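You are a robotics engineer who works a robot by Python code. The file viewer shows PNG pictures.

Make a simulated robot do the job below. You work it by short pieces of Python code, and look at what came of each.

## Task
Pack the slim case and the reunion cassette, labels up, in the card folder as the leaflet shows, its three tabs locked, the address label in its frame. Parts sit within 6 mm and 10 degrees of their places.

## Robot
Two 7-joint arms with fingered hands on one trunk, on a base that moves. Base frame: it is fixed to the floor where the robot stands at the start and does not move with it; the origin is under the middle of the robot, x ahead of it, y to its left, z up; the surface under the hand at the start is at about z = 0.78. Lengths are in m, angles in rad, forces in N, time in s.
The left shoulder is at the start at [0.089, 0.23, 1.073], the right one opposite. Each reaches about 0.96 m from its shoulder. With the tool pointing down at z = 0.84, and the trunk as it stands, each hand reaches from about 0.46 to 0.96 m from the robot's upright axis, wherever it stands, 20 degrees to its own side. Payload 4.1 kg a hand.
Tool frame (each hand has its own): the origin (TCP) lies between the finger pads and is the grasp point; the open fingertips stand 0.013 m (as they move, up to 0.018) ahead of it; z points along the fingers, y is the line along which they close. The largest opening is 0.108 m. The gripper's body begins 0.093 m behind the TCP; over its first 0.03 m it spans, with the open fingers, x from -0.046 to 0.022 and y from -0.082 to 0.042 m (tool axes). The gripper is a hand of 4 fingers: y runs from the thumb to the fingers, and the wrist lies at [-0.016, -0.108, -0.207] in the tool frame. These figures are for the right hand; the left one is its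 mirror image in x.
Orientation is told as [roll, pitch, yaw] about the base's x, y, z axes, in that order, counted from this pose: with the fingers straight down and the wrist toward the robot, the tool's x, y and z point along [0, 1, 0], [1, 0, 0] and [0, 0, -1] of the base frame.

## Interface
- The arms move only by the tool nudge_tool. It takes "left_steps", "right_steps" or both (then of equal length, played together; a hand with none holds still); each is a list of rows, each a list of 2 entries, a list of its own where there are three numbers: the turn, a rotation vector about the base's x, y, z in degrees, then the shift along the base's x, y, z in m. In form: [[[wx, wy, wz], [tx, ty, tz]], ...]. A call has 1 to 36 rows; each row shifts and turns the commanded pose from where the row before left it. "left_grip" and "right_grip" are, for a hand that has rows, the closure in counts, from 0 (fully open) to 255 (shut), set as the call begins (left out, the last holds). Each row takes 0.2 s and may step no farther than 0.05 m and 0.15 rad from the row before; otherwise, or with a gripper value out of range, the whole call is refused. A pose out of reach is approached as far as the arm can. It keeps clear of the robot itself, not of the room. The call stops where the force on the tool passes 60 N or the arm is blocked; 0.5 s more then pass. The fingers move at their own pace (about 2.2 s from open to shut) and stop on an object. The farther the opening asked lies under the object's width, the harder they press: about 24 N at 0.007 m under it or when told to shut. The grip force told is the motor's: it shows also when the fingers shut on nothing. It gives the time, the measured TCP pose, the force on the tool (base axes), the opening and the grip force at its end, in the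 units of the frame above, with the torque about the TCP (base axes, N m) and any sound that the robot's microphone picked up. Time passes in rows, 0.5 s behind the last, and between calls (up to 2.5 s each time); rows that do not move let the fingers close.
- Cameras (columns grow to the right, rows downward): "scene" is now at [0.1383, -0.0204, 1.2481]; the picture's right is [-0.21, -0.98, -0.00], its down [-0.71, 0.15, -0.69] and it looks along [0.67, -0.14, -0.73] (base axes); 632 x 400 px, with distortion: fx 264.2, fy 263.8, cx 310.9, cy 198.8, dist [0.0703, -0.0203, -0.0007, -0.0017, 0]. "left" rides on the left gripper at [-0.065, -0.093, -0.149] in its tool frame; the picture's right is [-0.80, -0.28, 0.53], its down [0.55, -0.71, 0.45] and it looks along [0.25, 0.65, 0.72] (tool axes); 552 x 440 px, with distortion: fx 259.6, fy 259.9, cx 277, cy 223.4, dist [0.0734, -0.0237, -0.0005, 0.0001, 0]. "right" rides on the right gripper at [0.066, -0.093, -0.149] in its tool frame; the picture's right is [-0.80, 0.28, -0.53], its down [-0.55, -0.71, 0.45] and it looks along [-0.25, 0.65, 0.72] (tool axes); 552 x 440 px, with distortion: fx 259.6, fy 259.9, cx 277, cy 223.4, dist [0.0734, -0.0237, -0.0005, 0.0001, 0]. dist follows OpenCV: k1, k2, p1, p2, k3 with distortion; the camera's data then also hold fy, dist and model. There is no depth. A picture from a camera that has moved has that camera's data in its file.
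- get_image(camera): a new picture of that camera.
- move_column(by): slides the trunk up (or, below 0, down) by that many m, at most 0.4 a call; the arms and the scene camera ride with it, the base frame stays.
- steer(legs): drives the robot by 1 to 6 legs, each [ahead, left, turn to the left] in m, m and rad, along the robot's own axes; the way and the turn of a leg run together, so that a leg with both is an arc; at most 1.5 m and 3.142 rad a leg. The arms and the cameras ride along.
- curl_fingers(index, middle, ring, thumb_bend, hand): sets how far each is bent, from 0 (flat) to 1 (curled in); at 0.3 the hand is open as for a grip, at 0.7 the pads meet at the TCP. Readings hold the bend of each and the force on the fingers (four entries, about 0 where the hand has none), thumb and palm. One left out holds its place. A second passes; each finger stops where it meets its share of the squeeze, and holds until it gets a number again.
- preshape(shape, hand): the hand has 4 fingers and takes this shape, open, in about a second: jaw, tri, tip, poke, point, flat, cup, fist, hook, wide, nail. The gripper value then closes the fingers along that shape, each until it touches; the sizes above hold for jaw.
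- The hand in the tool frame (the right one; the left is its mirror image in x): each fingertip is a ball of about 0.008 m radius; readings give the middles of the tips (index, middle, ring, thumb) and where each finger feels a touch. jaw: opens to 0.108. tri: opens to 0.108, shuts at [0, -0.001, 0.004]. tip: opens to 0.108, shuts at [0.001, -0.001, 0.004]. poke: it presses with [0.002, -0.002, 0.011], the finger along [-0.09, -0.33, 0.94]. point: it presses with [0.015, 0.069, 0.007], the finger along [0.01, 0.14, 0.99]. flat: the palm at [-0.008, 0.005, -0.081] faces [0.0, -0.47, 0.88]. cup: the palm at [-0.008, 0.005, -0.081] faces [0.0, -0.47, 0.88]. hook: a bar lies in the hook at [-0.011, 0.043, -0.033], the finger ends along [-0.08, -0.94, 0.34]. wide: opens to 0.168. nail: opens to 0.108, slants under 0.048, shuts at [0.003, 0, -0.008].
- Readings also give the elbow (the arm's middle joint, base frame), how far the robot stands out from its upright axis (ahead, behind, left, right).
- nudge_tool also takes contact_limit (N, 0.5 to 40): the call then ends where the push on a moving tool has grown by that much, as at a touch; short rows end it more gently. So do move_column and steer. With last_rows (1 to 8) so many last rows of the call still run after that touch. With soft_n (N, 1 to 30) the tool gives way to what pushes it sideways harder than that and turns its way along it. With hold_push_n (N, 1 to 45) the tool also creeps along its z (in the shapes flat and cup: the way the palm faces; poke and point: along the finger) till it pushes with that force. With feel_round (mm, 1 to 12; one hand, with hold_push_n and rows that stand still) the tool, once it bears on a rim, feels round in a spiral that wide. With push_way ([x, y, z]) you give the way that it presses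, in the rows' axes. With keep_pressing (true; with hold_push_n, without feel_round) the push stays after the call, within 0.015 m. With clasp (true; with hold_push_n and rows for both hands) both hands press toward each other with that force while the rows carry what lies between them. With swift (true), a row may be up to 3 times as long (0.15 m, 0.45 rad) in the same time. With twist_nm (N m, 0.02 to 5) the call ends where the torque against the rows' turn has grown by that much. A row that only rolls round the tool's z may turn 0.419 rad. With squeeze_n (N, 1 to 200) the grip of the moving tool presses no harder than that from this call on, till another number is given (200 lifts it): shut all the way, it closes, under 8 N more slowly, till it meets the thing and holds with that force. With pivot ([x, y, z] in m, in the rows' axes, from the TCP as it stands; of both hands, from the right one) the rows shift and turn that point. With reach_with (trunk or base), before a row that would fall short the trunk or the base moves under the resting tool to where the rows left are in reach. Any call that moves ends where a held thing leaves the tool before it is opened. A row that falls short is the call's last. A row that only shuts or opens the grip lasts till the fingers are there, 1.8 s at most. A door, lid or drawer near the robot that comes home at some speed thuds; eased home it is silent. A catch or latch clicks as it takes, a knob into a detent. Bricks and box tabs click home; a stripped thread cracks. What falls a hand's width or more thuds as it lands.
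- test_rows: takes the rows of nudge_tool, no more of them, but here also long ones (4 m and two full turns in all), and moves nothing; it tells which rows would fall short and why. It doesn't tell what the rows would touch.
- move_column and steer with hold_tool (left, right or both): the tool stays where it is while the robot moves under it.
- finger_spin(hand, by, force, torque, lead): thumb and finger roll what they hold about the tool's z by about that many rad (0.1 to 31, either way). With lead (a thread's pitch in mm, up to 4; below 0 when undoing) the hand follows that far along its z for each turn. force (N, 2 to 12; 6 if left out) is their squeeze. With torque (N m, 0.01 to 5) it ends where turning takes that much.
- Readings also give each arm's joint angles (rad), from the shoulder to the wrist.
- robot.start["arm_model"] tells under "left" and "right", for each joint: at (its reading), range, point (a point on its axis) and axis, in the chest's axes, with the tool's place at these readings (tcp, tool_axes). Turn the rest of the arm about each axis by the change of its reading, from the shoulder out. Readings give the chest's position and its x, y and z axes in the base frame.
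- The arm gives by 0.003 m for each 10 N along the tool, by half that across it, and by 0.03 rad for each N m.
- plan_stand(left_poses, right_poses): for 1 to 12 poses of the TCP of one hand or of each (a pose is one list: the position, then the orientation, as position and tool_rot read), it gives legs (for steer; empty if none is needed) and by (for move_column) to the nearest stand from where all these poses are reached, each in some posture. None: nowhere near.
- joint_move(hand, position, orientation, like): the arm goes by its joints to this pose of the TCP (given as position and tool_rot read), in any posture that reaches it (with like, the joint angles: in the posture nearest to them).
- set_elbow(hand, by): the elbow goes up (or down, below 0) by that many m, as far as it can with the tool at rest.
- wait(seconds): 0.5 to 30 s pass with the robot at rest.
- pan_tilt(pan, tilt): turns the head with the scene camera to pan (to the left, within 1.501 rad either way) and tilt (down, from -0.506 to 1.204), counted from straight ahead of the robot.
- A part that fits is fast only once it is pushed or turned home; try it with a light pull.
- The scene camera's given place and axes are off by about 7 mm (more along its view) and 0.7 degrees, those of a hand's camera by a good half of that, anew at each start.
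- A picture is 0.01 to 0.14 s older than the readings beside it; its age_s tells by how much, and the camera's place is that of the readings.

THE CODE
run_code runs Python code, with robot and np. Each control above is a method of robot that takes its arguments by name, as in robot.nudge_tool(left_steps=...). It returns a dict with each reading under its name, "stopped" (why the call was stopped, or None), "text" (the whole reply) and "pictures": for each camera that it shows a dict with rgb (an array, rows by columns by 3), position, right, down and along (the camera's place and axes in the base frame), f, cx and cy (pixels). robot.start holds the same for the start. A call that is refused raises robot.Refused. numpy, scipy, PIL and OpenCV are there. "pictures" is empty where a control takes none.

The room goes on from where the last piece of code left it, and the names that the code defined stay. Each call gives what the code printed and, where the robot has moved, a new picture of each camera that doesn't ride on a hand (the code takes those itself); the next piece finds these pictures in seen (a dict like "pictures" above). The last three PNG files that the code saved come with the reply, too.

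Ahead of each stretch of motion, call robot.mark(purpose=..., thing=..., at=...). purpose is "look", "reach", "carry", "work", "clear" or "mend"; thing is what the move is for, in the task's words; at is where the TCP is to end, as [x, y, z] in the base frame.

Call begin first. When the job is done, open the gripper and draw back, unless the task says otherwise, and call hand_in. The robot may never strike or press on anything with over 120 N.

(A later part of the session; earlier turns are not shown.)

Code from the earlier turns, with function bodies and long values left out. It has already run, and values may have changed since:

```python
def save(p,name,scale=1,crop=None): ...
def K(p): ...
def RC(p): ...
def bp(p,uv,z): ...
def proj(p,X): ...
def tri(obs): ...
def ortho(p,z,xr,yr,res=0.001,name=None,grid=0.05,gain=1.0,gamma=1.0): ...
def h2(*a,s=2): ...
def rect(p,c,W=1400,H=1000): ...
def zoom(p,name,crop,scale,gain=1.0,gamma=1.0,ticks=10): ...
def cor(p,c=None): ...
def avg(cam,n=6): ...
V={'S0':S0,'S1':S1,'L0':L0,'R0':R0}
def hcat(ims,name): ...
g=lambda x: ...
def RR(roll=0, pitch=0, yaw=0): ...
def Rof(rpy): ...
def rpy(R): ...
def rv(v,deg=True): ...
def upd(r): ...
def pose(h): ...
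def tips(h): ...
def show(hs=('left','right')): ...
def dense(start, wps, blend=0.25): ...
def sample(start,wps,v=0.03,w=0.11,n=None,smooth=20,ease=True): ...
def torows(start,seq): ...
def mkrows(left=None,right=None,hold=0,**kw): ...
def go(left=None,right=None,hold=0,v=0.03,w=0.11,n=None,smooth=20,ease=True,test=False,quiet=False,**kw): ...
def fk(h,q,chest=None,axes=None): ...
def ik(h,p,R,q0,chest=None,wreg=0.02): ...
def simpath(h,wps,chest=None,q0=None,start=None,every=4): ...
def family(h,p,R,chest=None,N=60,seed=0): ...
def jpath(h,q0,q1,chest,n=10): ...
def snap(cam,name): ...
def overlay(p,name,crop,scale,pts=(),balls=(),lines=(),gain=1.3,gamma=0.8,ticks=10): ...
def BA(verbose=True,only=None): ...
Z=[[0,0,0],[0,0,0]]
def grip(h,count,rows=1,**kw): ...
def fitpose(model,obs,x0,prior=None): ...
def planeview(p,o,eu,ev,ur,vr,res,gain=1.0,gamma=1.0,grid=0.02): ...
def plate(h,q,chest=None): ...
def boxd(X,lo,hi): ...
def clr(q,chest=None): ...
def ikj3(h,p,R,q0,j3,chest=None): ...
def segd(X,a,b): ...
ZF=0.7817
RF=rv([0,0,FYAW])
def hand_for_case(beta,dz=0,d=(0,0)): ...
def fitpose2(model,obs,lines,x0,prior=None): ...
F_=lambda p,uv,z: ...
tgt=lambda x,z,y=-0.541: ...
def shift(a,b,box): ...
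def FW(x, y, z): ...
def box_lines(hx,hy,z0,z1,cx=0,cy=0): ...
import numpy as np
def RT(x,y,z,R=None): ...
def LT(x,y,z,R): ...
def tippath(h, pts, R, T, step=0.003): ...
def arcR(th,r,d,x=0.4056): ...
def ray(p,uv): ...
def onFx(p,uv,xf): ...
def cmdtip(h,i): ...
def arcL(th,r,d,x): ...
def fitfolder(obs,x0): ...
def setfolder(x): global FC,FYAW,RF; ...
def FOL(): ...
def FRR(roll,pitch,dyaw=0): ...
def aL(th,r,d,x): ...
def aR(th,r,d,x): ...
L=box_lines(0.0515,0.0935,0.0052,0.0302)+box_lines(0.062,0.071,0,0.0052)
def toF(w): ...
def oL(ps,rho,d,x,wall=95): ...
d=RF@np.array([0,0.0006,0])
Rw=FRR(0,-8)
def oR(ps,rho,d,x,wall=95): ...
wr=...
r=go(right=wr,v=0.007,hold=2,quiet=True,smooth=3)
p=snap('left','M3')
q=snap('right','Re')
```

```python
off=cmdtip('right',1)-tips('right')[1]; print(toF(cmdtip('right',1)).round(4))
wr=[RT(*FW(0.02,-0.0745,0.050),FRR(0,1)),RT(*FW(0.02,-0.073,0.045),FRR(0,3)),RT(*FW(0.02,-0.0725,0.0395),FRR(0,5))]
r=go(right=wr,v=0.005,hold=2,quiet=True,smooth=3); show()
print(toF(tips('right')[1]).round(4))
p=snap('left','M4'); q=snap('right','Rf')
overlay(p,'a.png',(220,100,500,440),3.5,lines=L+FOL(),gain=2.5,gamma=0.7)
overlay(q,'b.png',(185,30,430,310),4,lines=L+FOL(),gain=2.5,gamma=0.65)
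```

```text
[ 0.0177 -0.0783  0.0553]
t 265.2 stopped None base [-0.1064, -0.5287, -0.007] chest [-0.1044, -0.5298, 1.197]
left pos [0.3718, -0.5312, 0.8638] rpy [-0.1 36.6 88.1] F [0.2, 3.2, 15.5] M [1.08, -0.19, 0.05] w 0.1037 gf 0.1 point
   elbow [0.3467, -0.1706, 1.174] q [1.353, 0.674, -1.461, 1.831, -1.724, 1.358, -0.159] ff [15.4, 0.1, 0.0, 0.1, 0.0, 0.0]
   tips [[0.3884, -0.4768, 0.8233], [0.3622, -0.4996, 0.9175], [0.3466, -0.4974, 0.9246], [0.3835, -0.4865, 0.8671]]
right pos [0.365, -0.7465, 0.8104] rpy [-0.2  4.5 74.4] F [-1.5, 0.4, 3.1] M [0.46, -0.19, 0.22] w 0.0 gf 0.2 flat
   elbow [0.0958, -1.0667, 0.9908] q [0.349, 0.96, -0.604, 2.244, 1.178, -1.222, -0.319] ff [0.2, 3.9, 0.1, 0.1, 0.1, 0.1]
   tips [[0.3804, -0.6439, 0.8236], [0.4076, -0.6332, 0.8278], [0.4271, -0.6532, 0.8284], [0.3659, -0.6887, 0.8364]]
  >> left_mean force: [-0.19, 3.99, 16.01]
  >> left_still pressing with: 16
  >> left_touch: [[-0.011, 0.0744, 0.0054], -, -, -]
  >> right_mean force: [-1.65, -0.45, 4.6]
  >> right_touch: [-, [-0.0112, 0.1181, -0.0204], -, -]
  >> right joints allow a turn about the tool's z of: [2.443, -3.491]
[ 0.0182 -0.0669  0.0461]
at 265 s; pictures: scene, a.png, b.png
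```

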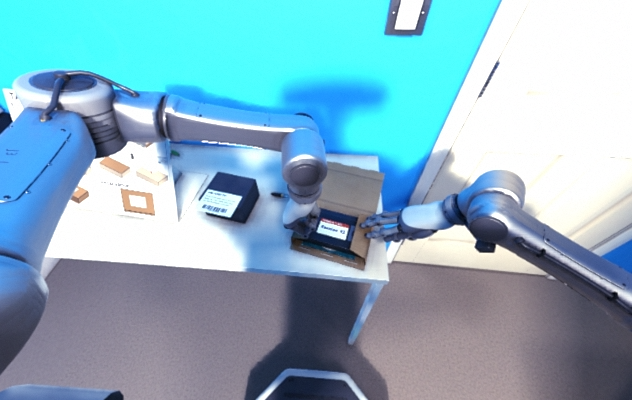

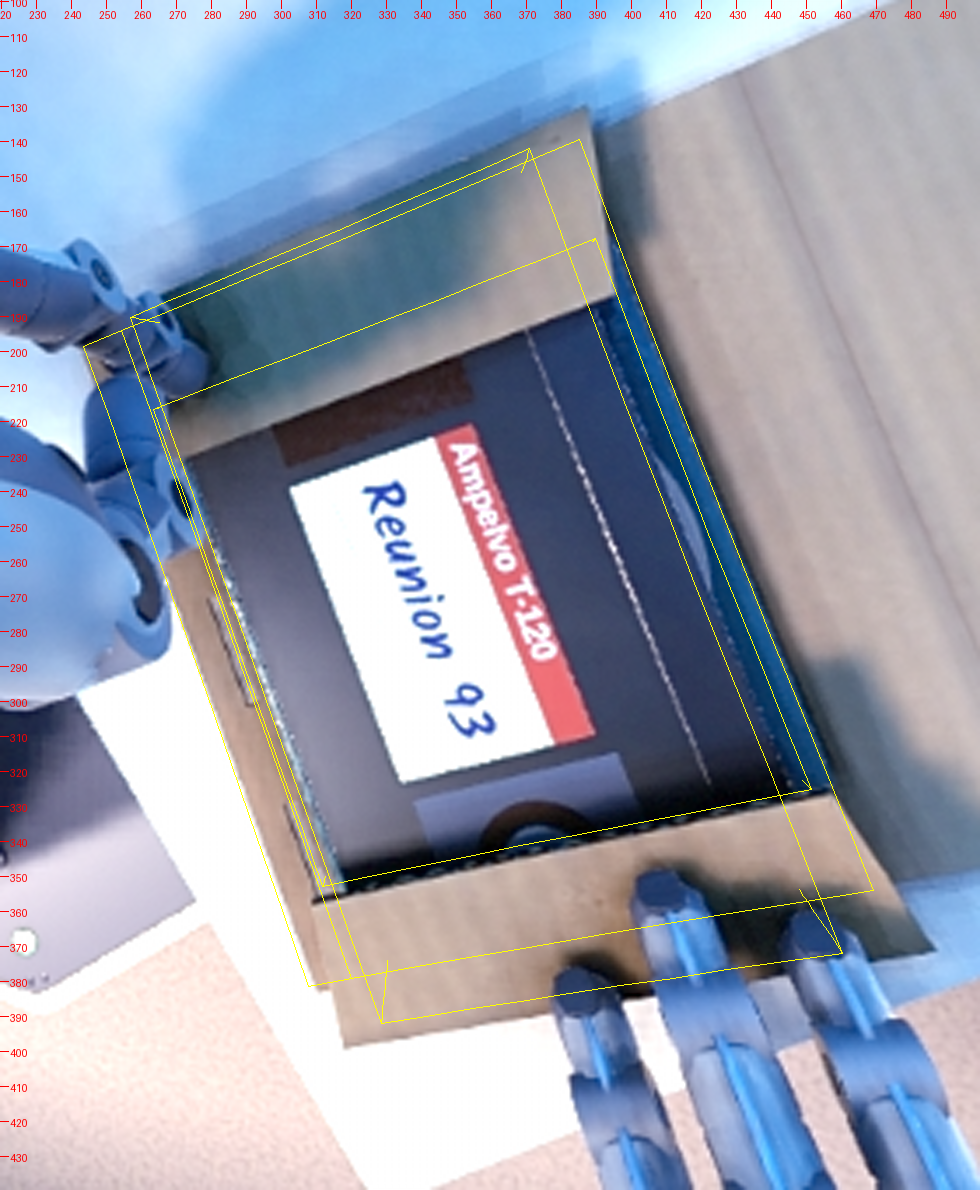

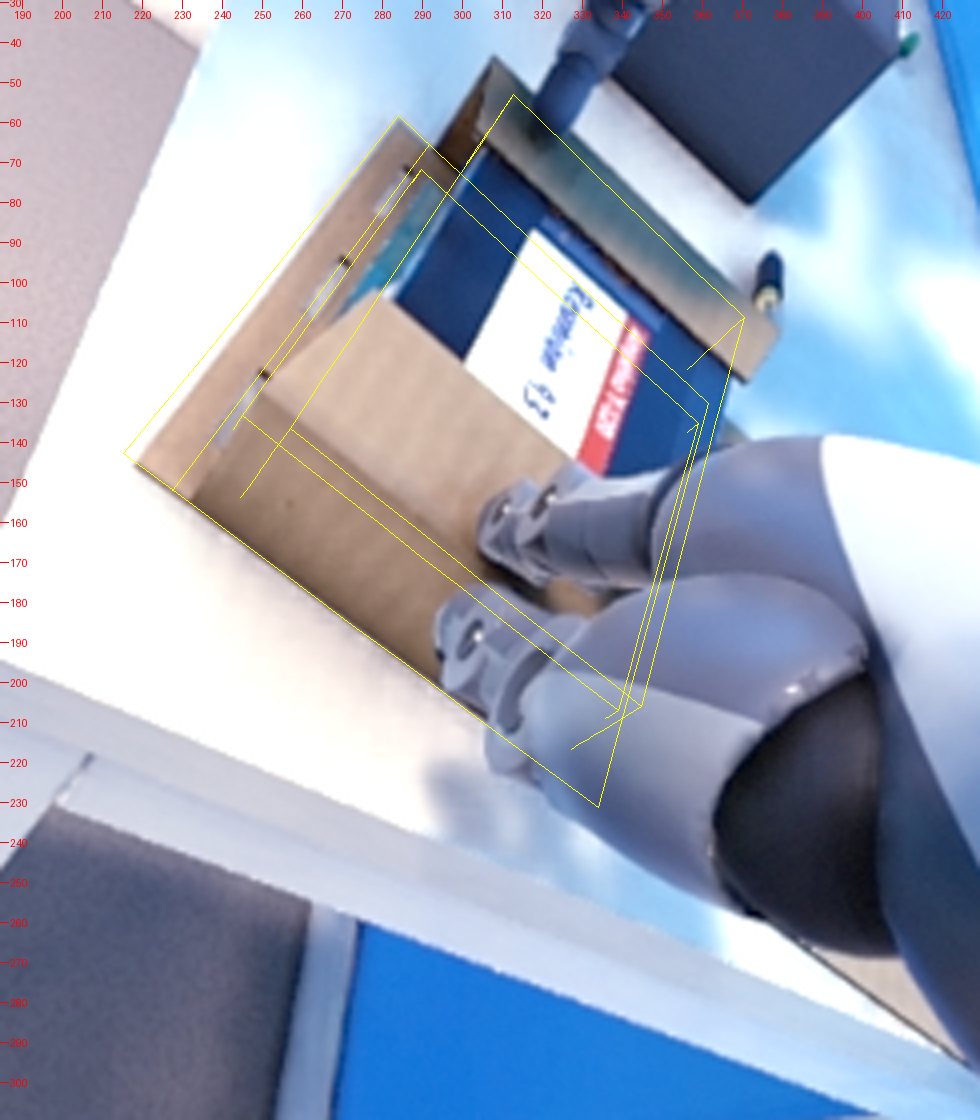

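```python
d=RF@np.array([0,-0.001,0])
r=robot.nudge_tool(right_steps=[[[0,0,0],[d[0],d[1],-0.002]]]*3); upd(r)
robot.mark(purpose="work",thing="hold both flaps down",at=[0.37,-0.532,0.866])
r=robot.nudge_tool(left_steps=[Z]*4,hold_push_n=7,push_way=[0,0,-1],keep_pressing=True); upd(r); show()
r=robot.curl_fingers(thumb_bend=0.22,hand='left'); upd(r); show(('left',))
print(r['left_fingertips'],r['left_bend'],r['left_shape'])
p=snap('left','M5'); q=snap('right','Rg')
overlay(p,'a.png',(200,100,500,440),3.5,lines=L+FOL(),gain=2.5,gamma=0.7)
overlay(q,'b.png',(185,0,430,280),4,lines=L+FOL(),gain=2.5,gamma=0.65)
```

```text
t 267.6 stopped None base [-0.1063, -0.5288, -0.007] chest [-0.1042, -0.5299, 1.197]
left pos [0.3707, -0.5326, 0.8668] rpy [ 0.2 37.7 88.2] F [0.2, 0.7, 7.8] M [0.49, -0.08, 0.03] w 0.1037 gf 0.1 point
   elbow [0.345, -0.1658, 1.1693] q [1.346, 0.681, -1.454, 1.834, -1.723, 1.344, -0.164] ff [8.4, 0.1, 0.0, 0.1, 0.1, 0.1]
   tips [[0.3878, -0.4804, 0.8258], [0.3614, -0.4999, 0.9199], [0.3458, -0.4976, 0.9271], [0.3825, -0.4879, 0.8692]]
right pos [0.3652, -0.7473, 0.8088] rpy [-0.3  3.8 74.5] F [-2.2, 1.6, 8.3] M [0.9, -0.37, 0.28] w 0.0 gf 0.1 flat
   elbow [0.094, -1.0657, 0.9887] q [0.337, 0.962, -0.6, 2.239, 1.18, -1.204, -0.337] ff [0.0, 8.0, 0.0, 0.0, 0.0, 0.0]
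   tips [[0.3811, -0.6439, 0.8265], [0.4073, -0.6386, 0.822], [0.427, -0.6541, 0.8281], [0.3658, -0.6898, 0.8354]]
  >> left_mean force: [-0.7, 0.78, 9.41]
  >> left_still pressing with: 7
  >> left_touch: [[-0.0116, 0.074, 0.0059], -, -, -]
  >> right_mean force: [-1.99, 2.21, 7.08]
  >> right_touch: [-, [-0.0114, 0.1149, -0.0158], -, -]
  >> left joints allow a turn about the tool's z of: [4.189, -6.109]
t 268.9 stopped None base [-0.1063, -0.5287, -0.007] chest [-0.104, -0.5297, 1.197]
left pos [0.3711, -0.5322, 0.8669] rpy [ 0.2 37.6 88.1] F [1.2, 2.2, 8.8] M [0.55, -0.14, -0.01] w 0.0667 gf 4.2 fingers
   elbow [0.345, -0.1658, 1.1693] q [1.346, 0.679, -1.456, 1.834, -1.723, 1.346, -0.164] ff [8.7, 0.0, 0.0, 0.1, 0.1, 0.1]
   tips [[0.3883, -0.48, 0.8259], [0.3609, -0.4993, 0.9202], [0.3462, -0.4972, 0.9272], [0.371, -0.5453, 0.8736]]
  >> left_mean force: [0.11, 0.56, 8.92]
  >> left_touch: [[-0.0118, 0.0736, 0.0057], -, -, -]
  >> right_mean force: [-1.3, 2.29, 8.4]
  >> right_touch: [-, [-0.0119, 0.1144, -0.016], -, -]
[[-0.0155, 0.0668, 0.0002], [0.0115, -0.0068, -0.062], [0.0262, -0.0098, -0.0685], [-0.0003, -0.0144, 0.0027]] [0.28, 1.0, 1.0, 0.34] fingers
at 269 s; pictures: scene, a.png, b.png
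```

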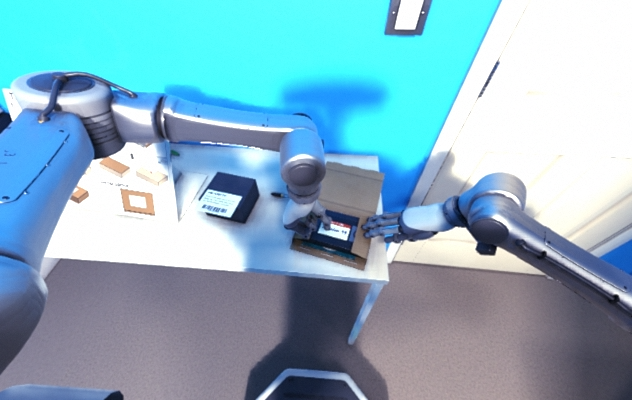

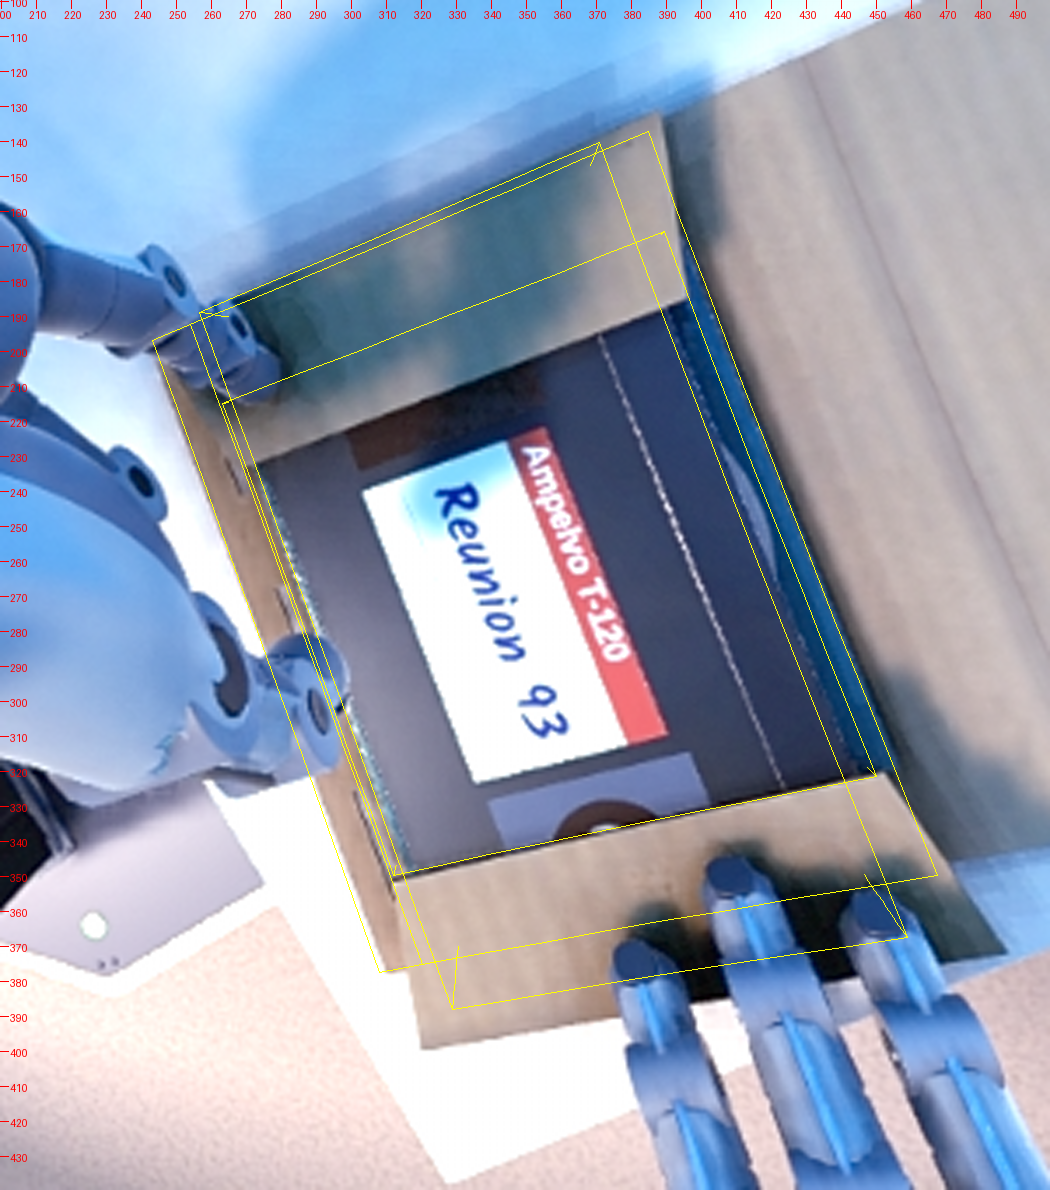

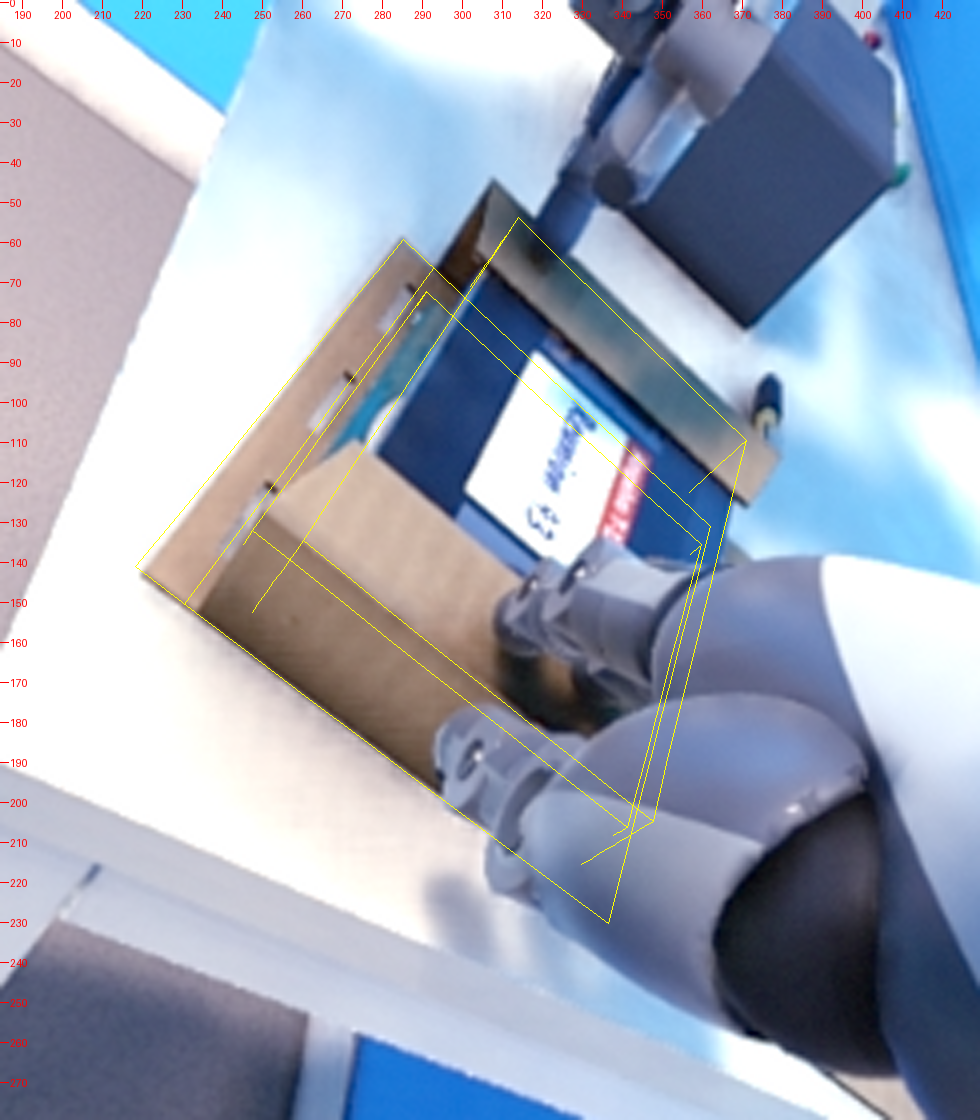

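```python
r=robot.wait(seconds=0.8); upd(r); show(('left',)); print(r['left_fingertips'],r['left_bend'],r['left_shape'])
```

```text
t 269.7 stopped None base [-0.1064, -0.5288, -0.007] chest [-0.1041, -0.5298, 1.197]
left pos [0.3711, -0.5321, 0.8669] rpy [ 0.2 37.6 88.1] F [0.1, 1.5, 9.5] M [0.52, -0.09, 0.02] w 0.1136 gf 4.7 fingers
   elbow [0.345, -0.1692, 1.1719] q [1.346, 0.681, -1.456, 1.834, -1.723, 1.346, -0.164] ff [8.8, 0.0, 0.0, 0.0, 0.0, 0.0]
   tips [[0.3879, -0.4812, 0.8264], [0.3609, -0.4992, 0.9202], [0.3462, -0.4971, 0.9272], [0.3629, -0.5814, 0.9036]]
  >> left_mean force: [-0.02, 1.28, 9.1]
  >> left_touch: [[-0.0111, 0.0747, 0.0059], -, -, -]
  >> right_mean force: [-1.7, 1.53, 9.12]
  >> right_touch: [-, [-0.0116, 0.1141, -0.0157], -, -]
[[-0.0151, 0.0655, 0.0006], [0.0115, -0.0068, -0.062], [0.0262, -0.0098, -0.0685], [0.0066, -0.0617, 0.0012]] [0.28, 1.0, 1.0, 0.31] fingers
at 270 s; pictures: scene
```

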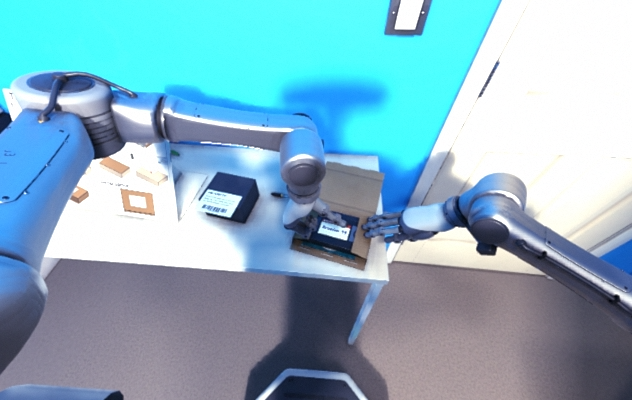

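```python
from scipy.spatial.transform import Rotation as Rot
def spanR(ti,tt,Ld,lift=0):
    a=np.array(ti)-np.array(tt); a/=np.linalg.norm(a)
    zt=np.array([0,0,1.])-a*a[2]; zt/=np.linalg.norm(zt); xt=np.cross(a,zt)
    Lr=np.radians(Ld); yw=RF@np.array([0,1,0.]); zw=RF@np.array([np.sin(Lr),0,-np.cos(Lr)]); xw=np.cross(yw,zw)
    R=np.c_[xw,yw,zw]@np.c_[xt,a,zt].T
    return Rot.from_rotvec(RF@np.array([1,0,0.])*-np.radians(lift)).as_matrix()@R
ti=np.array([-0.0155,0.0668,0.0002]); tt=np.array([0.0066,-0.0617,0.0012]); NC=np.array([-0.0113,0.0742,0.0058])
p0,R0=pose('left'); C0=p0+R0@NC; print('corner',toF(C0).round(4))
for Ld in (30,40,50):
    R=spanR(ti,tt,Ld,lift=3); P=FW(-0.040,0.072,toF(C0)[2])-R@NC
    print(Ld,'rpy',np.round(rpy(R),1),'thumb',toF(P+R@tt).round(4),'index',toF(P+R@ti).round(4),'cam',toF(P+R@[-0.065,-0.093,-0.149]).round(3),'wrist',toF(P+R@[0.016,-0.108,-0.207]).round(3),'ringPIP',toF(P+R@[0.03,0.035,-0.035]).round(3),'idxMCP',toF(P+R@[-0.022,0.036,-0.086]).round(3))
    simpath('left',[(P,R)],every=5)
    print(go(left=[(P,R)],test=True)['text'][:200])
```

```text
corner [-0.0467  0.0768  0.0353]
30 rpy [-0.5  0.1  1.4] thumb [-0.0382 -0.0643  0.05  ] index [-0.0382  0.0659  0.0432] cam [-0.048 -0.073  0.219] wrist [-0.144 -0.1    0.232] ringPIP [-0.09   0.028  0.056] idxMCP [-0.071  0.042  0.125]
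0 [ 0.37  -0.531  0.866] err 0.000 q [ 1.36  0.66 -1.47  1.84 -1.75  1.36 -0.13] elbow [ 0.348 -0.172  1.174] wrist [ 0.348 -0.495  1.096]
5 [ 0.368 -0.548  0.839] err 0.000 q [ 1.47  0.36 -1.63  1.83 -2.01  1.65  0.3 ] elbow [ 0.368 -0.294  1.176] wrist [ 0.271 -0.585  1.049]
8 [ 0.367 -0.555  0.827] err 0.000 q [ 1.49  0.21 -1.7   1.75 -2.07  1.79  0.41] elbow [ 0.362 -0.35   1.164] wrist [ 0.242 -0.622  1.014]
9 rows: every row is in reach
left fingertips at the last pose, as now bent (base frame): [[0.389, -0.491, 0.819], [0.327, -0.549, 0.872], [0.31, -0.55, 0.87], [0.354, -0.615, 0.827]]
every row is in reach
left fingertips at the last pose, as now bent (base frame): [[0.389, -0.491, 0.819], [0.327, -0.549, 0.872], [0.31, -0.55, 0.87], [0.354, -0.615, 0.827]]
40 rpy [-0.7  0.2  1.4] thumb [-0.0395 -0.0643  0.0502] index [-0.0395  0.0659  0.0434] cam [-0.078 -0.073  0.215] wrist [-0.175 -0.102  0.211] ringPIP [-0.093  0.027  0.047] idxMCP [-0.086  0.041  0.118]
0 [ 0.37  -0.531  0.866] err 0.000 q [ 1.36  0.67 -1.47  1.85 -1.75  1.36 -0.12] elbow [ 0.347 -0.171  1.174] wrist [ 0.347 -0.494  1.096]
5 [ 0.367 -0.545  0.842] err 0.000 q [ 1.45  0.39 -1.61  1.9  -2.09  1.64  0.37] elbow [ 0.367 -0.279  1.172] wrist [ 0.258 -0.568  1.048]
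9 [ 0.366 -0.555  0.827] err 0.000 q [ 1.46  0.18 -1.73  1.81 -2.21  1.87  0.58] elbow [ 0.358 -0.358  1.148] wrist [ 0.212 -0.614  0.993]
10 rows: every row is in reach
left fingertips at the last pose, as now bent (base frame): [[0.389, -0.491, 0.819], [0.319, -0.547, 0.864], [0.303, -0.548, 0.859], [0.353, -0.615, 0.827]]
every row is in reach
left fingertips at the last pose, as now bent (base frame): [[0.389, -0.491, 0.819], [0.319, -0.547, 0.864], [0.303, -0.548, 0.859], [0.353, -0.615, 0.827]]
50 rpy [-0.9  0.2  1.4] thumb [-0.0409 -0.0643  0.0502] index [-0.0409  0.0659  0.0434] cam [-0.107 -0.074  0.206] wrist [-0.202 -0.103  0.185] ringPIP [-0.093  0.027  0.038] idxMCP [-0.1    0.041  0.109]
0 [ 0.37  -0.531  0.866] err 0.000 q [ 1.35  0.67 -1.46  1.85 -1.76  1.35 -0.12] elbow [ 0.347 -0.17   1.174] wrist [ 0.347 -0.493  1.096]
5 [ 0.367 -0.544  0.845] err 0.000 q [ 1.43  0.42 -1.6   1.96 -2.16  1.64  0.42] elbow [ 0.366 -0.267  1.166] wrist [ 0.249 -0.555  1.046]
10 [ 0.365 -0.554  0.826] err 0.000 q [ 1.41  0.14 -1.76  1.84 -2.36  1.96  0.71] elbow [ 0.352 -0.367  1.127] wrist [ 0.186 -0.608  0.967]
11 rows: every row is in reach
left fingertips at the last pose, as now bent (base frame): [[0.388, -0.491, 0.819], [0.312, -0.546, 0.854], [0.296, -0.547, 0.847], [0.352, -0.614, 0.827]]
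every row is in reach
left fingertips at the last pose, as now bent (base frame): [[0.388, -0.491, 0.819], [0.312, -0.546, 0.854], [0.296, -0.547, 0.847], [0.352, -0.614, 0.827]]
at 270 s; pictures: scene
```

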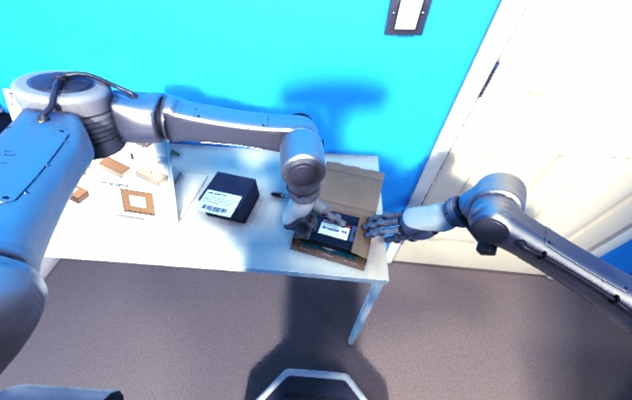

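```python
print('flap edges',F_(V['M5'],[(312,351.5),(452,320.5),(270,232.5),(396,184.5)],ZF+0.033))
Rs=spanR(ti,tt,44,lift=2.5)
p0,R0=pose('left'); C0=p0+R0@NC
dv=Rot.from_matrix(Rs@R0.T).as_rotvec(); dp=FW(-0.042,0.0705,toF(C0)[2])-C0
n=14; w=np.array([0.5]+[1]*(n-2)+[0.5]); w/=w.sum()
rows=[[list(np.degrees(dv)*k),list(dp*k)] for k in w]
robot.mark(purpose="work",thing="hold both flaps down with one hand",at=list(np.round(C0+dp-Rs@NC,3)))
r=robot.nudge_tool(left_steps=rows+[Z],pivot=list(R0@NC),hold_push_n=7,push_way=[0,0,-1]); upd(r); show()
print(r['left_fingertips'],[toF(t).round(4) for t in tips('left')[[0,3]]])
p=snap('left','M6'); q=snap('right','Rh')
save(p,'a.png',2); save(q,'b.png',2)
```

```text
flap edges [[-0.055, -0.0573], [0.0574, -0.0554], [-0.0541, 0.0534], [0.0556, 0.0551]]
t 273.1 stopped None base [-0.1064, -0.5288, -0.007] chest [-0.1036, -0.5312, 1.1969]
left pos [0.3625, -0.5575, 0.8295] rpy [-43.4   9.9  80.7] F [-0.6, 1.2, 0.9] M [0.07, -0.07, 0.01] w 0.1265 gf 0.4 fingers
   elbow [0.3562, -0.3685, 1.1433] q [1.457, 0.154, -1.749, 1.847, -2.262, 1.909, 0.656] ff [1.2, 0.0, 0.0, 0.1, 0.0, 0.1]
   tips [[0.3855, -0.4881, 0.8309], [0.3121, -0.5495, 0.8672], [0.2966, -0.5509, 0.8624], [0.345, -0.6232, 0.8363]]
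right pos [0.3651, -0.7478, 0.8085] rpy [-0.2  3.6 74.4] F [-1.8, 1.6, 8.8] M [1.0, -0.36, 0.23] w 0.1038 gf 0.1 flat
   elbow [0.0931, -1.0684, 0.9893] q [0.333, 0.962, -0.597, 2.241, 1.18, -1.199, -0.337] ff [0.1, 9.2, 0.0, 0.0, 0.0, 0.0]
   tips [[0.3802, -0.6432, 0.8278], [0.4083, -0.6398, 0.8227], [0.4273, -0.6549, 0.8281], [0.3659, -0.6904, 0.8353]]
  >> left_touch: [[-0.013, 0.0696, 0.003], -, -, -]
  >> right_touch: [-, [-0.0118, 0.1131, -0.0155], -, -]
  >> left joints allow a turn about the tool's z of: [1.571, -4.363]
[[-0.0178, 0.0709, -0.0021], [0.0115, -0.0068, -0.062], [0.0262, -0.0098, -0.0685], [0.0082, -0.0678, -0.0009]] [array([-0.0424,  0.0667,  0.0492]), array([-0.0447, -0.0743,  0.0546])]
at 273 s; pictures: scene, a.png, b.png
```

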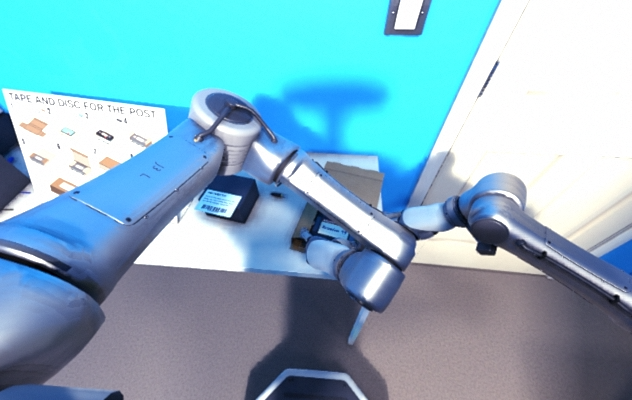

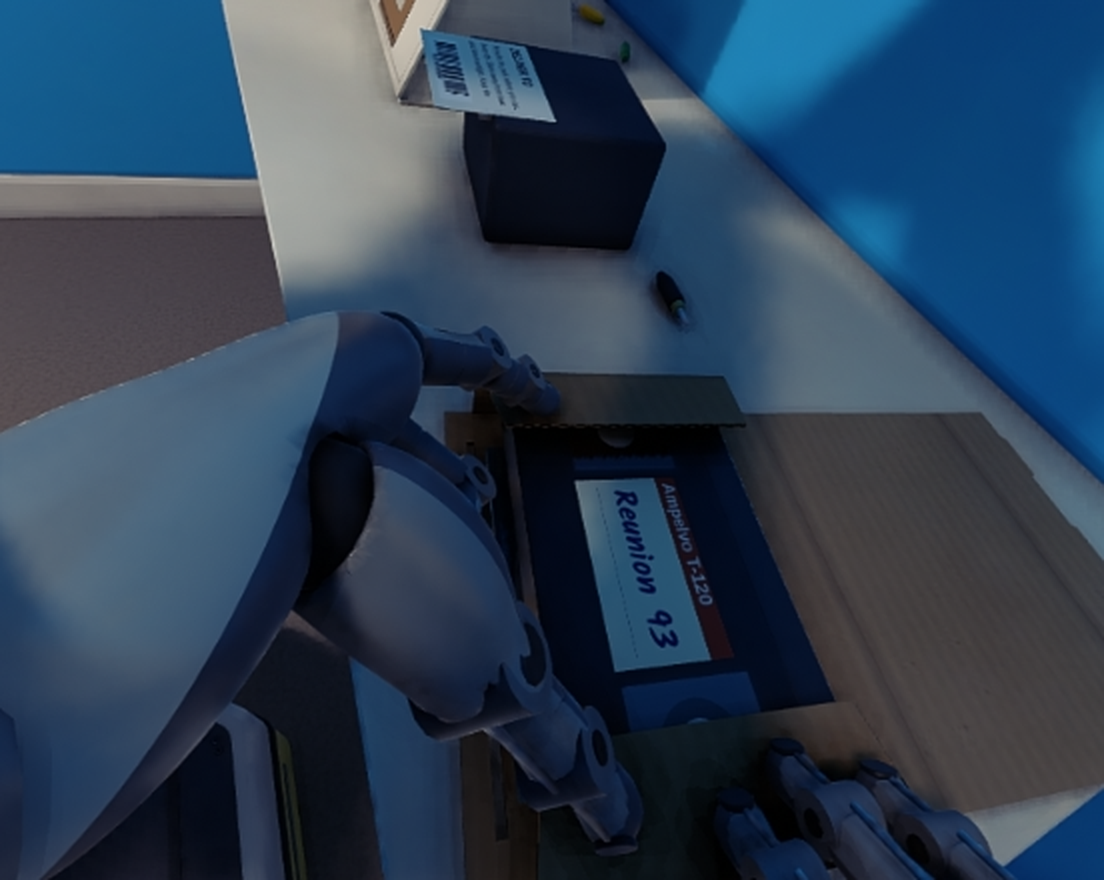

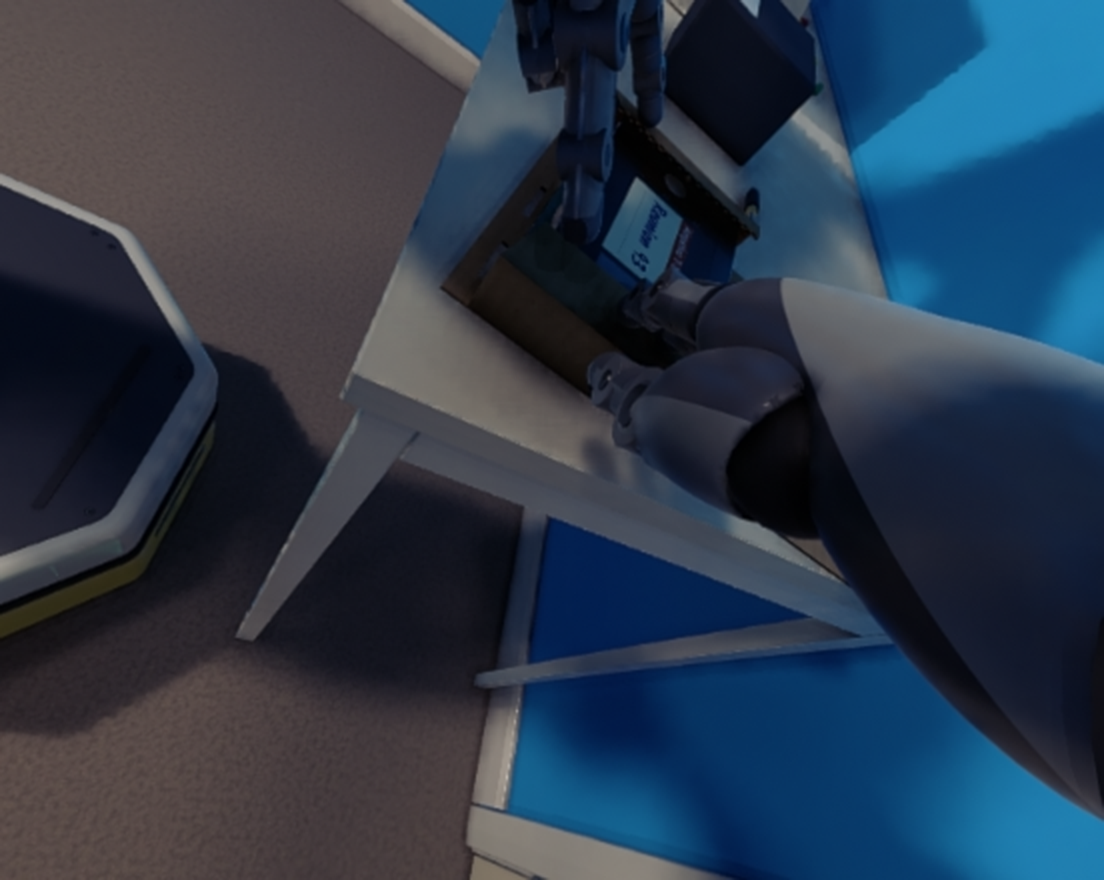

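```python
p0,R0=pose('left'); I0=tips('left')[0]
ax=RF@np.array([1,0,0.])
n=6
rows=[[list(ax*2.5/n),[0,0,-0.0085/n]]]*n
r=robot.nudge_tool(left_steps=rows+[Z]*3,pivot=list(I0-p0),contact_limit=12); upd(r); show()
print(r['left_fingertips'],[toF(t).round(4) for t in tips('left')[[0,3]]])
p=snap('left','M7'); q=snap('right','Ri')
overlay(p,'a.png',(200,160,480,440),4,lines=L+FOL(),gain=2.5,gamma=0.7); zoom(q,'b.png',(200,20,420,220),5,gain=2.5,gamma=0.7)
```

```text
t 275.2 stopped None base [-0.1063, -0.5287, -0.007] chest [-0.1038, -0.5312, 1.197]
left pos [0.3629, -0.5562, 0.8174] rpy [-43.5   7.8  80.6] F [-0.1, -0.3, 4.3] M [-0.05, 0.03, 0.0] w 0.1292 gf 2.6 fingers
   elbow [0.3532, -0.3952, 1.1661] q [1.532, 0.093, -1.85, 1.792, -2.178, 1.833, 0.714] ff [1.8, 0.0, 0.1, 0.0, 2.8, 0.1]
   tips [[0.3858, -0.4836, 0.8262], [0.3123, -0.5496, 0.855], [0.2967, -0.5508, 0.85], [0.3454, -0.6221, 0.8216]]
right pos [0.3645, -0.7495, 0.807] rpy [-0.3  3.6 74.3] F [-2.0, 0.3, 9.1] M [0.95, -0.39, 0.18] w 0.1038 gf 0.0 flat
   elbow [0.0931, -1.0684, 0.9893] q [0.333, 0.962, -0.597, 2.241, 1.178, -1.201, -0.337] ff [0.0, 8.9, 0.0, 0.0, 0.0, 0.0]
   tips [[0.3796, -0.6449, 0.8263], [0.406, -0.6405, 0.8206], [0.4267, -0.6566, 0.8267], [0.3653, -0.6921, 0.8338]]
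  >> left_mean force: [-0.5, 0.01, 4.14]
  >> left_touch: [[-0.0178, 0.0767, -0.0007], -, -, [0.0127, -0.0669, 0.0043]]
  >> right_mean force: [-1.77, 0.44, 9.21]
  >> right_touch: [-, [-0.0109, 0.1146, -0.0154], -, -]
  >> left joints allow a turn about the tool's z of: [1.222, -4.363]
[[-0.0208, 0.0735, -0.0063], [0.0115, -0.0068, -0.062], [0.0262, -0.0098, -0.0685], [0.0082, -0.0678, -0.0009]] [array([-0.0434,  0.0712,  0.0445]), array([-0.0447, -0.0731,  0.0399])]
at 275 s; pictures: scene, a.png, b.png
```

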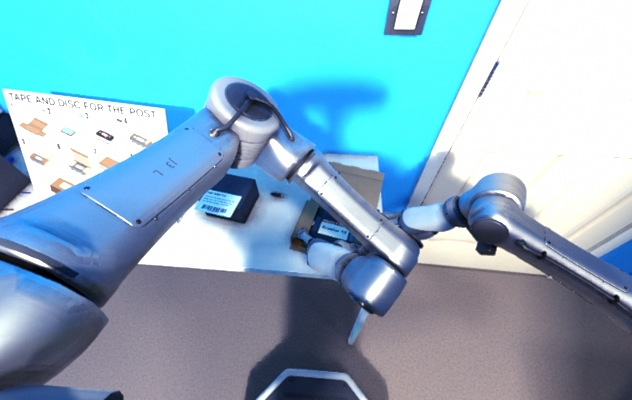

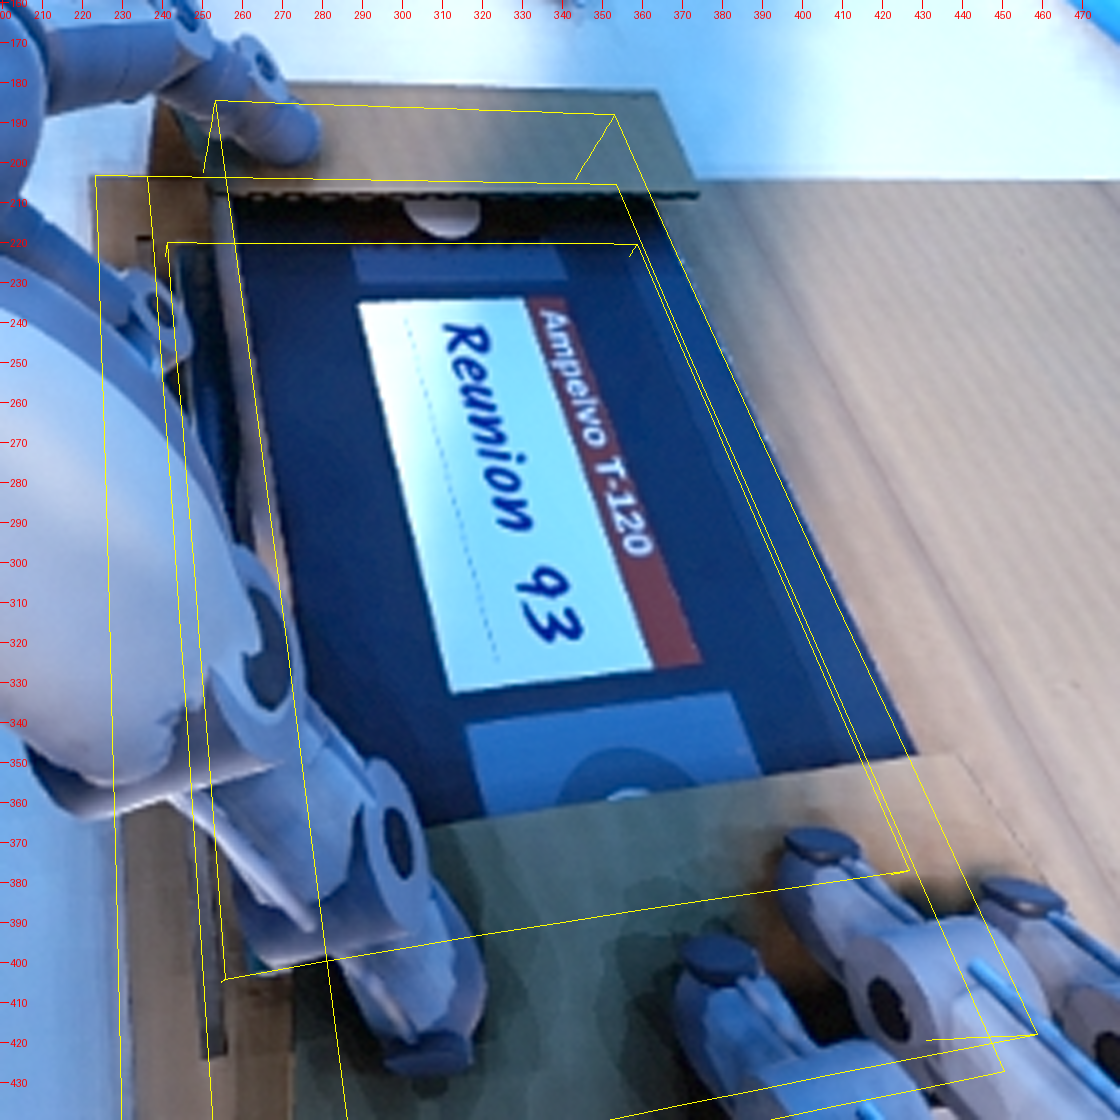

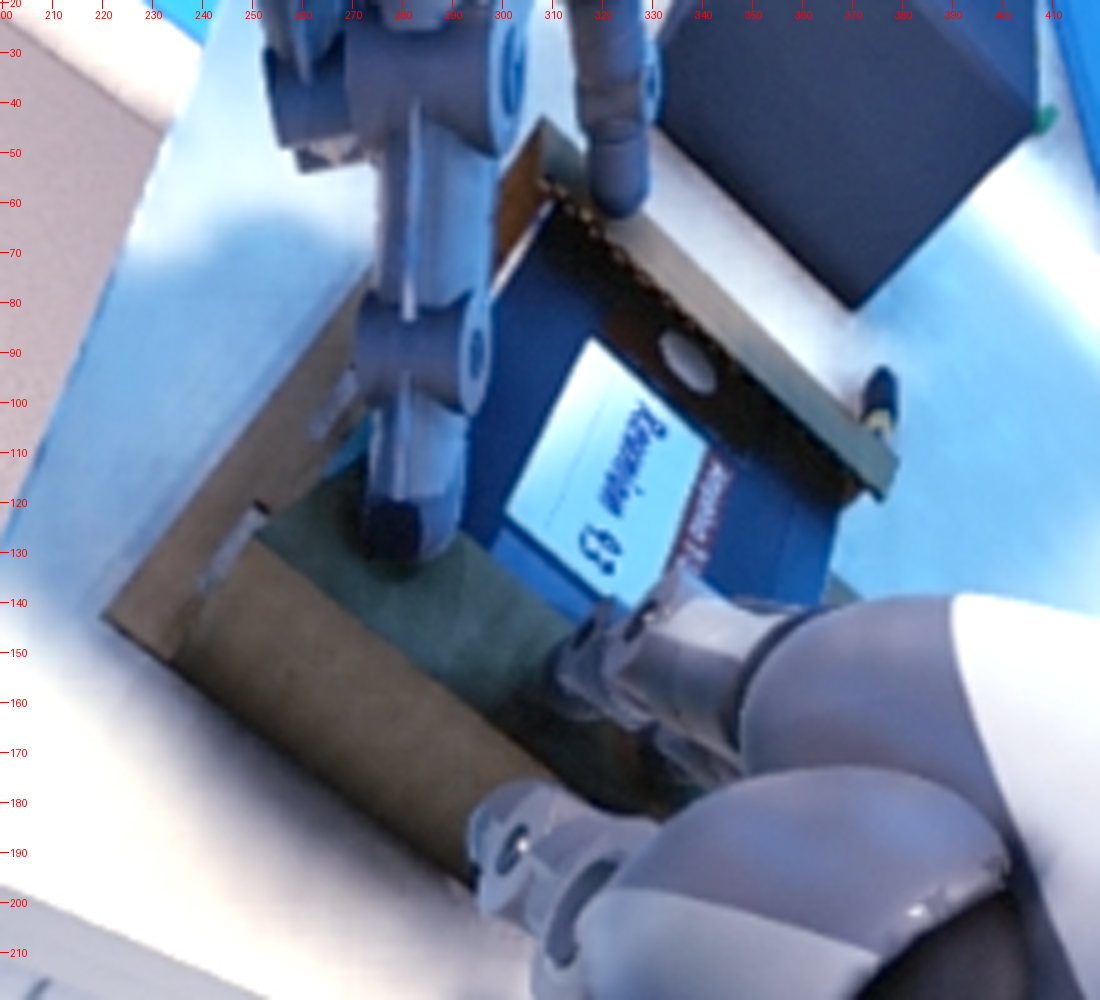

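```python
print(r['text'])
for uv,xf in [((373.5,208),0.0559),((252,208.5),-0.0557),((363.5,182.5),0.0645)]: print(onFx(V['M7'],uv,xf))
print(tri([(V['M7'],(373.5,208)),(V['Ri'],(376.5,119))]), toF(tri([(V['M7'],(373.5,208)),(V['Ri'],(376.5,119))])[0]), toF(tri([(V['M7'],(363.5,182.5)),(V['Ri'],(379,110.5))])[0]))
```

```text
t: 275.2
left_position: [0.3629, -0.5562, 0.8174]
left_tool_rot: [-0.76, 0.136, 1.407]
left_contact_force: [-0.1, -0.3, 4.3]
left_mean force: [-0.5, 0.01, 4.14]
left_moment: [-0.05, 0.03, 0.0]
left_grip_width: 0.1292
left_finger_force: 2.6
left_shape: fingers
left_bend: [0.25, 1.0, 1.0, 0.12]
left_finger forces: [1.8, 0.0, 0.1, 0.0, 2.8, 0.1]
left_fingertips: [[-0.0208, 0.0735, -0.0063], [0.0115, -0.0068, -0.062], [0.0262, -0.0098, -0.0685], [0.0082, -0.0678, -0.0009]]
left_touch: [[-0.0178, 0.0767, -0.0007], -, -, [0.0127, -0.0669, 0.0043]]
left_joint angles: [1.532, 0.093, -1.85, 1.792, -2.178, 1.833, 0.714]
left_elbow: [0.3532, -0.3952, 1.1661]
right_position: [0.3645, -0.7495, 0.807]
right_tool_rot: [-0.006, 0.063, 1.297]
right_contact_force: [-2.0, 0.3, 9.1]
right_mean force: [-1.77, 0.44, 9.21]
right_moment: [0.95, -0.39, 0.18]
right_grip_width: 0.1038
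right_finger_force: 0.0
right_shape: flat
right_bend: [0.0, 0.0, 0.0, 0.7]
right_finger forces: [0.0, 8.9, 0.0, 0.0, 0.0, 0.0]
right_fingertips: [[0.0136, 0.1034, -0.0259], [-0.0106, 0.1151, -0.0208], [-0.0349, 0.1048, -0.0261], [0.0146, 0.0537, -0.0303]]
right_touch: [-, [-0.0109, 0.1146, -0.0154], -, -]
right_joint angles: [0.333, 0.962, -0.597, 2.241, 1.178, -1.201, -0.337]
right_elbow: [0.0931, -1.0684, 0.9893]
left joints allow a turn about the tool's z of: [1.222, -4.363]
trunk travel left (down, up): [-0.703, 0.237]
robot x, y, heading: [-0.1063, -0.5287, -0.007]
stands out: [0.546, 0.289, 0.313, 0.617]
chest position: [-0.1038, -0.5312, 1.197]
chest axes: [[1.0, -0.0077, -0.0021], [0.0077, 1.0, 0.0014], [0.0021, -0.0015, 1.0]]
head pan, tilt: [0.079, 0.88]
[0.0559 0.062  0.0377]
[-0.0557  0.0704  0.025 ]
[0.0645 0.1029 0.031 ]
(array([ 0.47684791, -0.52095439,  0.82243089]), [array([ 1. , -0.5]), array([-0.8,  0. ])]) [0.05436157 0.05991226 0.04073089] [0.06056722 0.09804578 0.03570982]
at 275 s; pictures: none, as the robot has not moved
```

```python
a=snap('scene','c0s'); b=snap('left','c0l'); c=snap('right','c0r')
show(('left','right'))
```

```text
t 275.2 stopped None base [-0.1063, -0.5287, -0.007] chest [-0.1038, -0.5312, 1.197]
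left pos [0.3629, -0.5562, 0.8174] rpy [-43.5   7.8  80.6] F [-0.1, -0.3, 4.3] M [-0.05, 0.03, 0.0] w 0.1292 gf 2.6 fingers
   elbow [0.3532, -0.3952, 1.1661] q [1.532, 0.093, -1.85, 1.792, -2.178, 1.833, 0.714] ff [1.8, 0.0, 0.1, 0.0, 2.8, 0.1]
   tips [[0.3858, -0.4836, 0.8262], [0.3123, -0.5496, 0.855], [0.2967, -0.5508, 0.85], [0.3454, -0.6221, 0.8216]]
right pos [0.3645, -0.7495, 0.807] rpy [-0.3  3.6 74.3] F [-2.0, 0.3, 9.1] M [0.95, -0.39, 0.18] w 0.1038 gf 0.0 flat
   elbow [0.0931, -1.0684, 0.9893] q [0.333, 0.962, -0.597, 2.241, 1.178, -1.201, -0.337] ff [0.0, 8.9, 0.0, 0.0, 0.0, 0.0]
   tips [[0.3796, -0.6449, 0.8263], [0.406, -0.6405, 0.8206], [0.4267, -0.6566, 0.8267], [0.3653, -0.6921, 0.8338]]
  >> left_mean force: [-0.5, 0.01, 4.14]
  >> left_touch: [[-0.0178, 0.0767, -0.0007], -, -, [0.0127, -0.0669, 0.0043]]
  >> right_mean force: [-1.77, 0.44, 9.21]
  >> right_touch: [-, [-0.0109, 0.1146, -0.0154], -, -]
  >> left joints allow a turn about the tool's z of: [1.222, -4.363]
at 275 s; pictures: none, as the robot has not moved
```

```python
zoom(V['c0s'],'/tmp/a.png',(0,0,632,400),2,gain=1.2,gamma=0.8,ticks=50)
zoom(V['c0l'],'/tmp/b.png',(0,0,552,440),2,gain=1.2,gamma=0.8,ticks=50)
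zoom(V['c0r'],'/tmp/c.png',(0,0,552,440),2,gain=1.2,gamma=0.8,ticks=50)
print(list(V.keys()))
```

```text
['S0', 'S1', 'L0', 'R0', 'S2', 'L1', 'R1', 'L2', 'S3', 'L3', 'L4', 'S4', 'L5', 'L6', 'L7', 'S5', 'L8', 'S6', 'L9', 'S7', 'L10', 'L11', 'L12', 'S8', 'L13', 'S9', 'L14', 'L15', 'S10', 'L16', 'S11', 'L17', 'L18', 'LA', 'S12', 'LB', 'LC', 'S13', 'LD', 'LE', 'LF', 'LG', 'LH', 'LI', 'LJ', 'LK', 'LL', 'S14', 'LM', 'R2', 'S15', 'LN', 'R3', 'S16', 'LO', 'R4', 'R5', 'R6', 'LP', 'S17', 'LQ', 'R7', 'LR', 'LS', 'LT', 'LU', 'R8', 'S18', 'LV', 'R9', 'S19', 'LW', 'RA', 'LX', 'RB', 'LY', 'RC', 'LZ', 'RD', 'S20', 'La', 'RE', 'Lb', 'RF', 'Lc', 'RG', 'Ld', 'RH', 'Le', 'RI', 'Lf', 'RJ', 'S21', 'Lg', 'RK', 'Lh', 'RL', 'Li', 'RM', 'Lj', 'RN', 'Lk', 'RO', 'Ll', 'RP', 'Lm', 'RQ', 'Ln', 'RR', 'Lo', 'RS', 'S22', 'Lp', 'RT', 'S23', 'Lq', 'S24', 'Lr', 'Ls', 'RU', 'S25', 'Lt', 'RV', 'S26', 'Lu', 'RW', 'S27', 'Lv', 'RX', 'S28', 'Lw', 'RY', 'S29', 'Lx', 'RZ', 'Ly', 'Ra', 'Lz', 'Rb', 'M1', 'Rc', 'M2', 'Rd', 'M3', 'Re', 'M4', 'Rf', 'M5', 'Rg', 'M6', 'Rh', 'M7', 'Ri', 'c0s', 'c0l', 'c0r']
at 275 s; pictures: a.png, b.png, c.png
```

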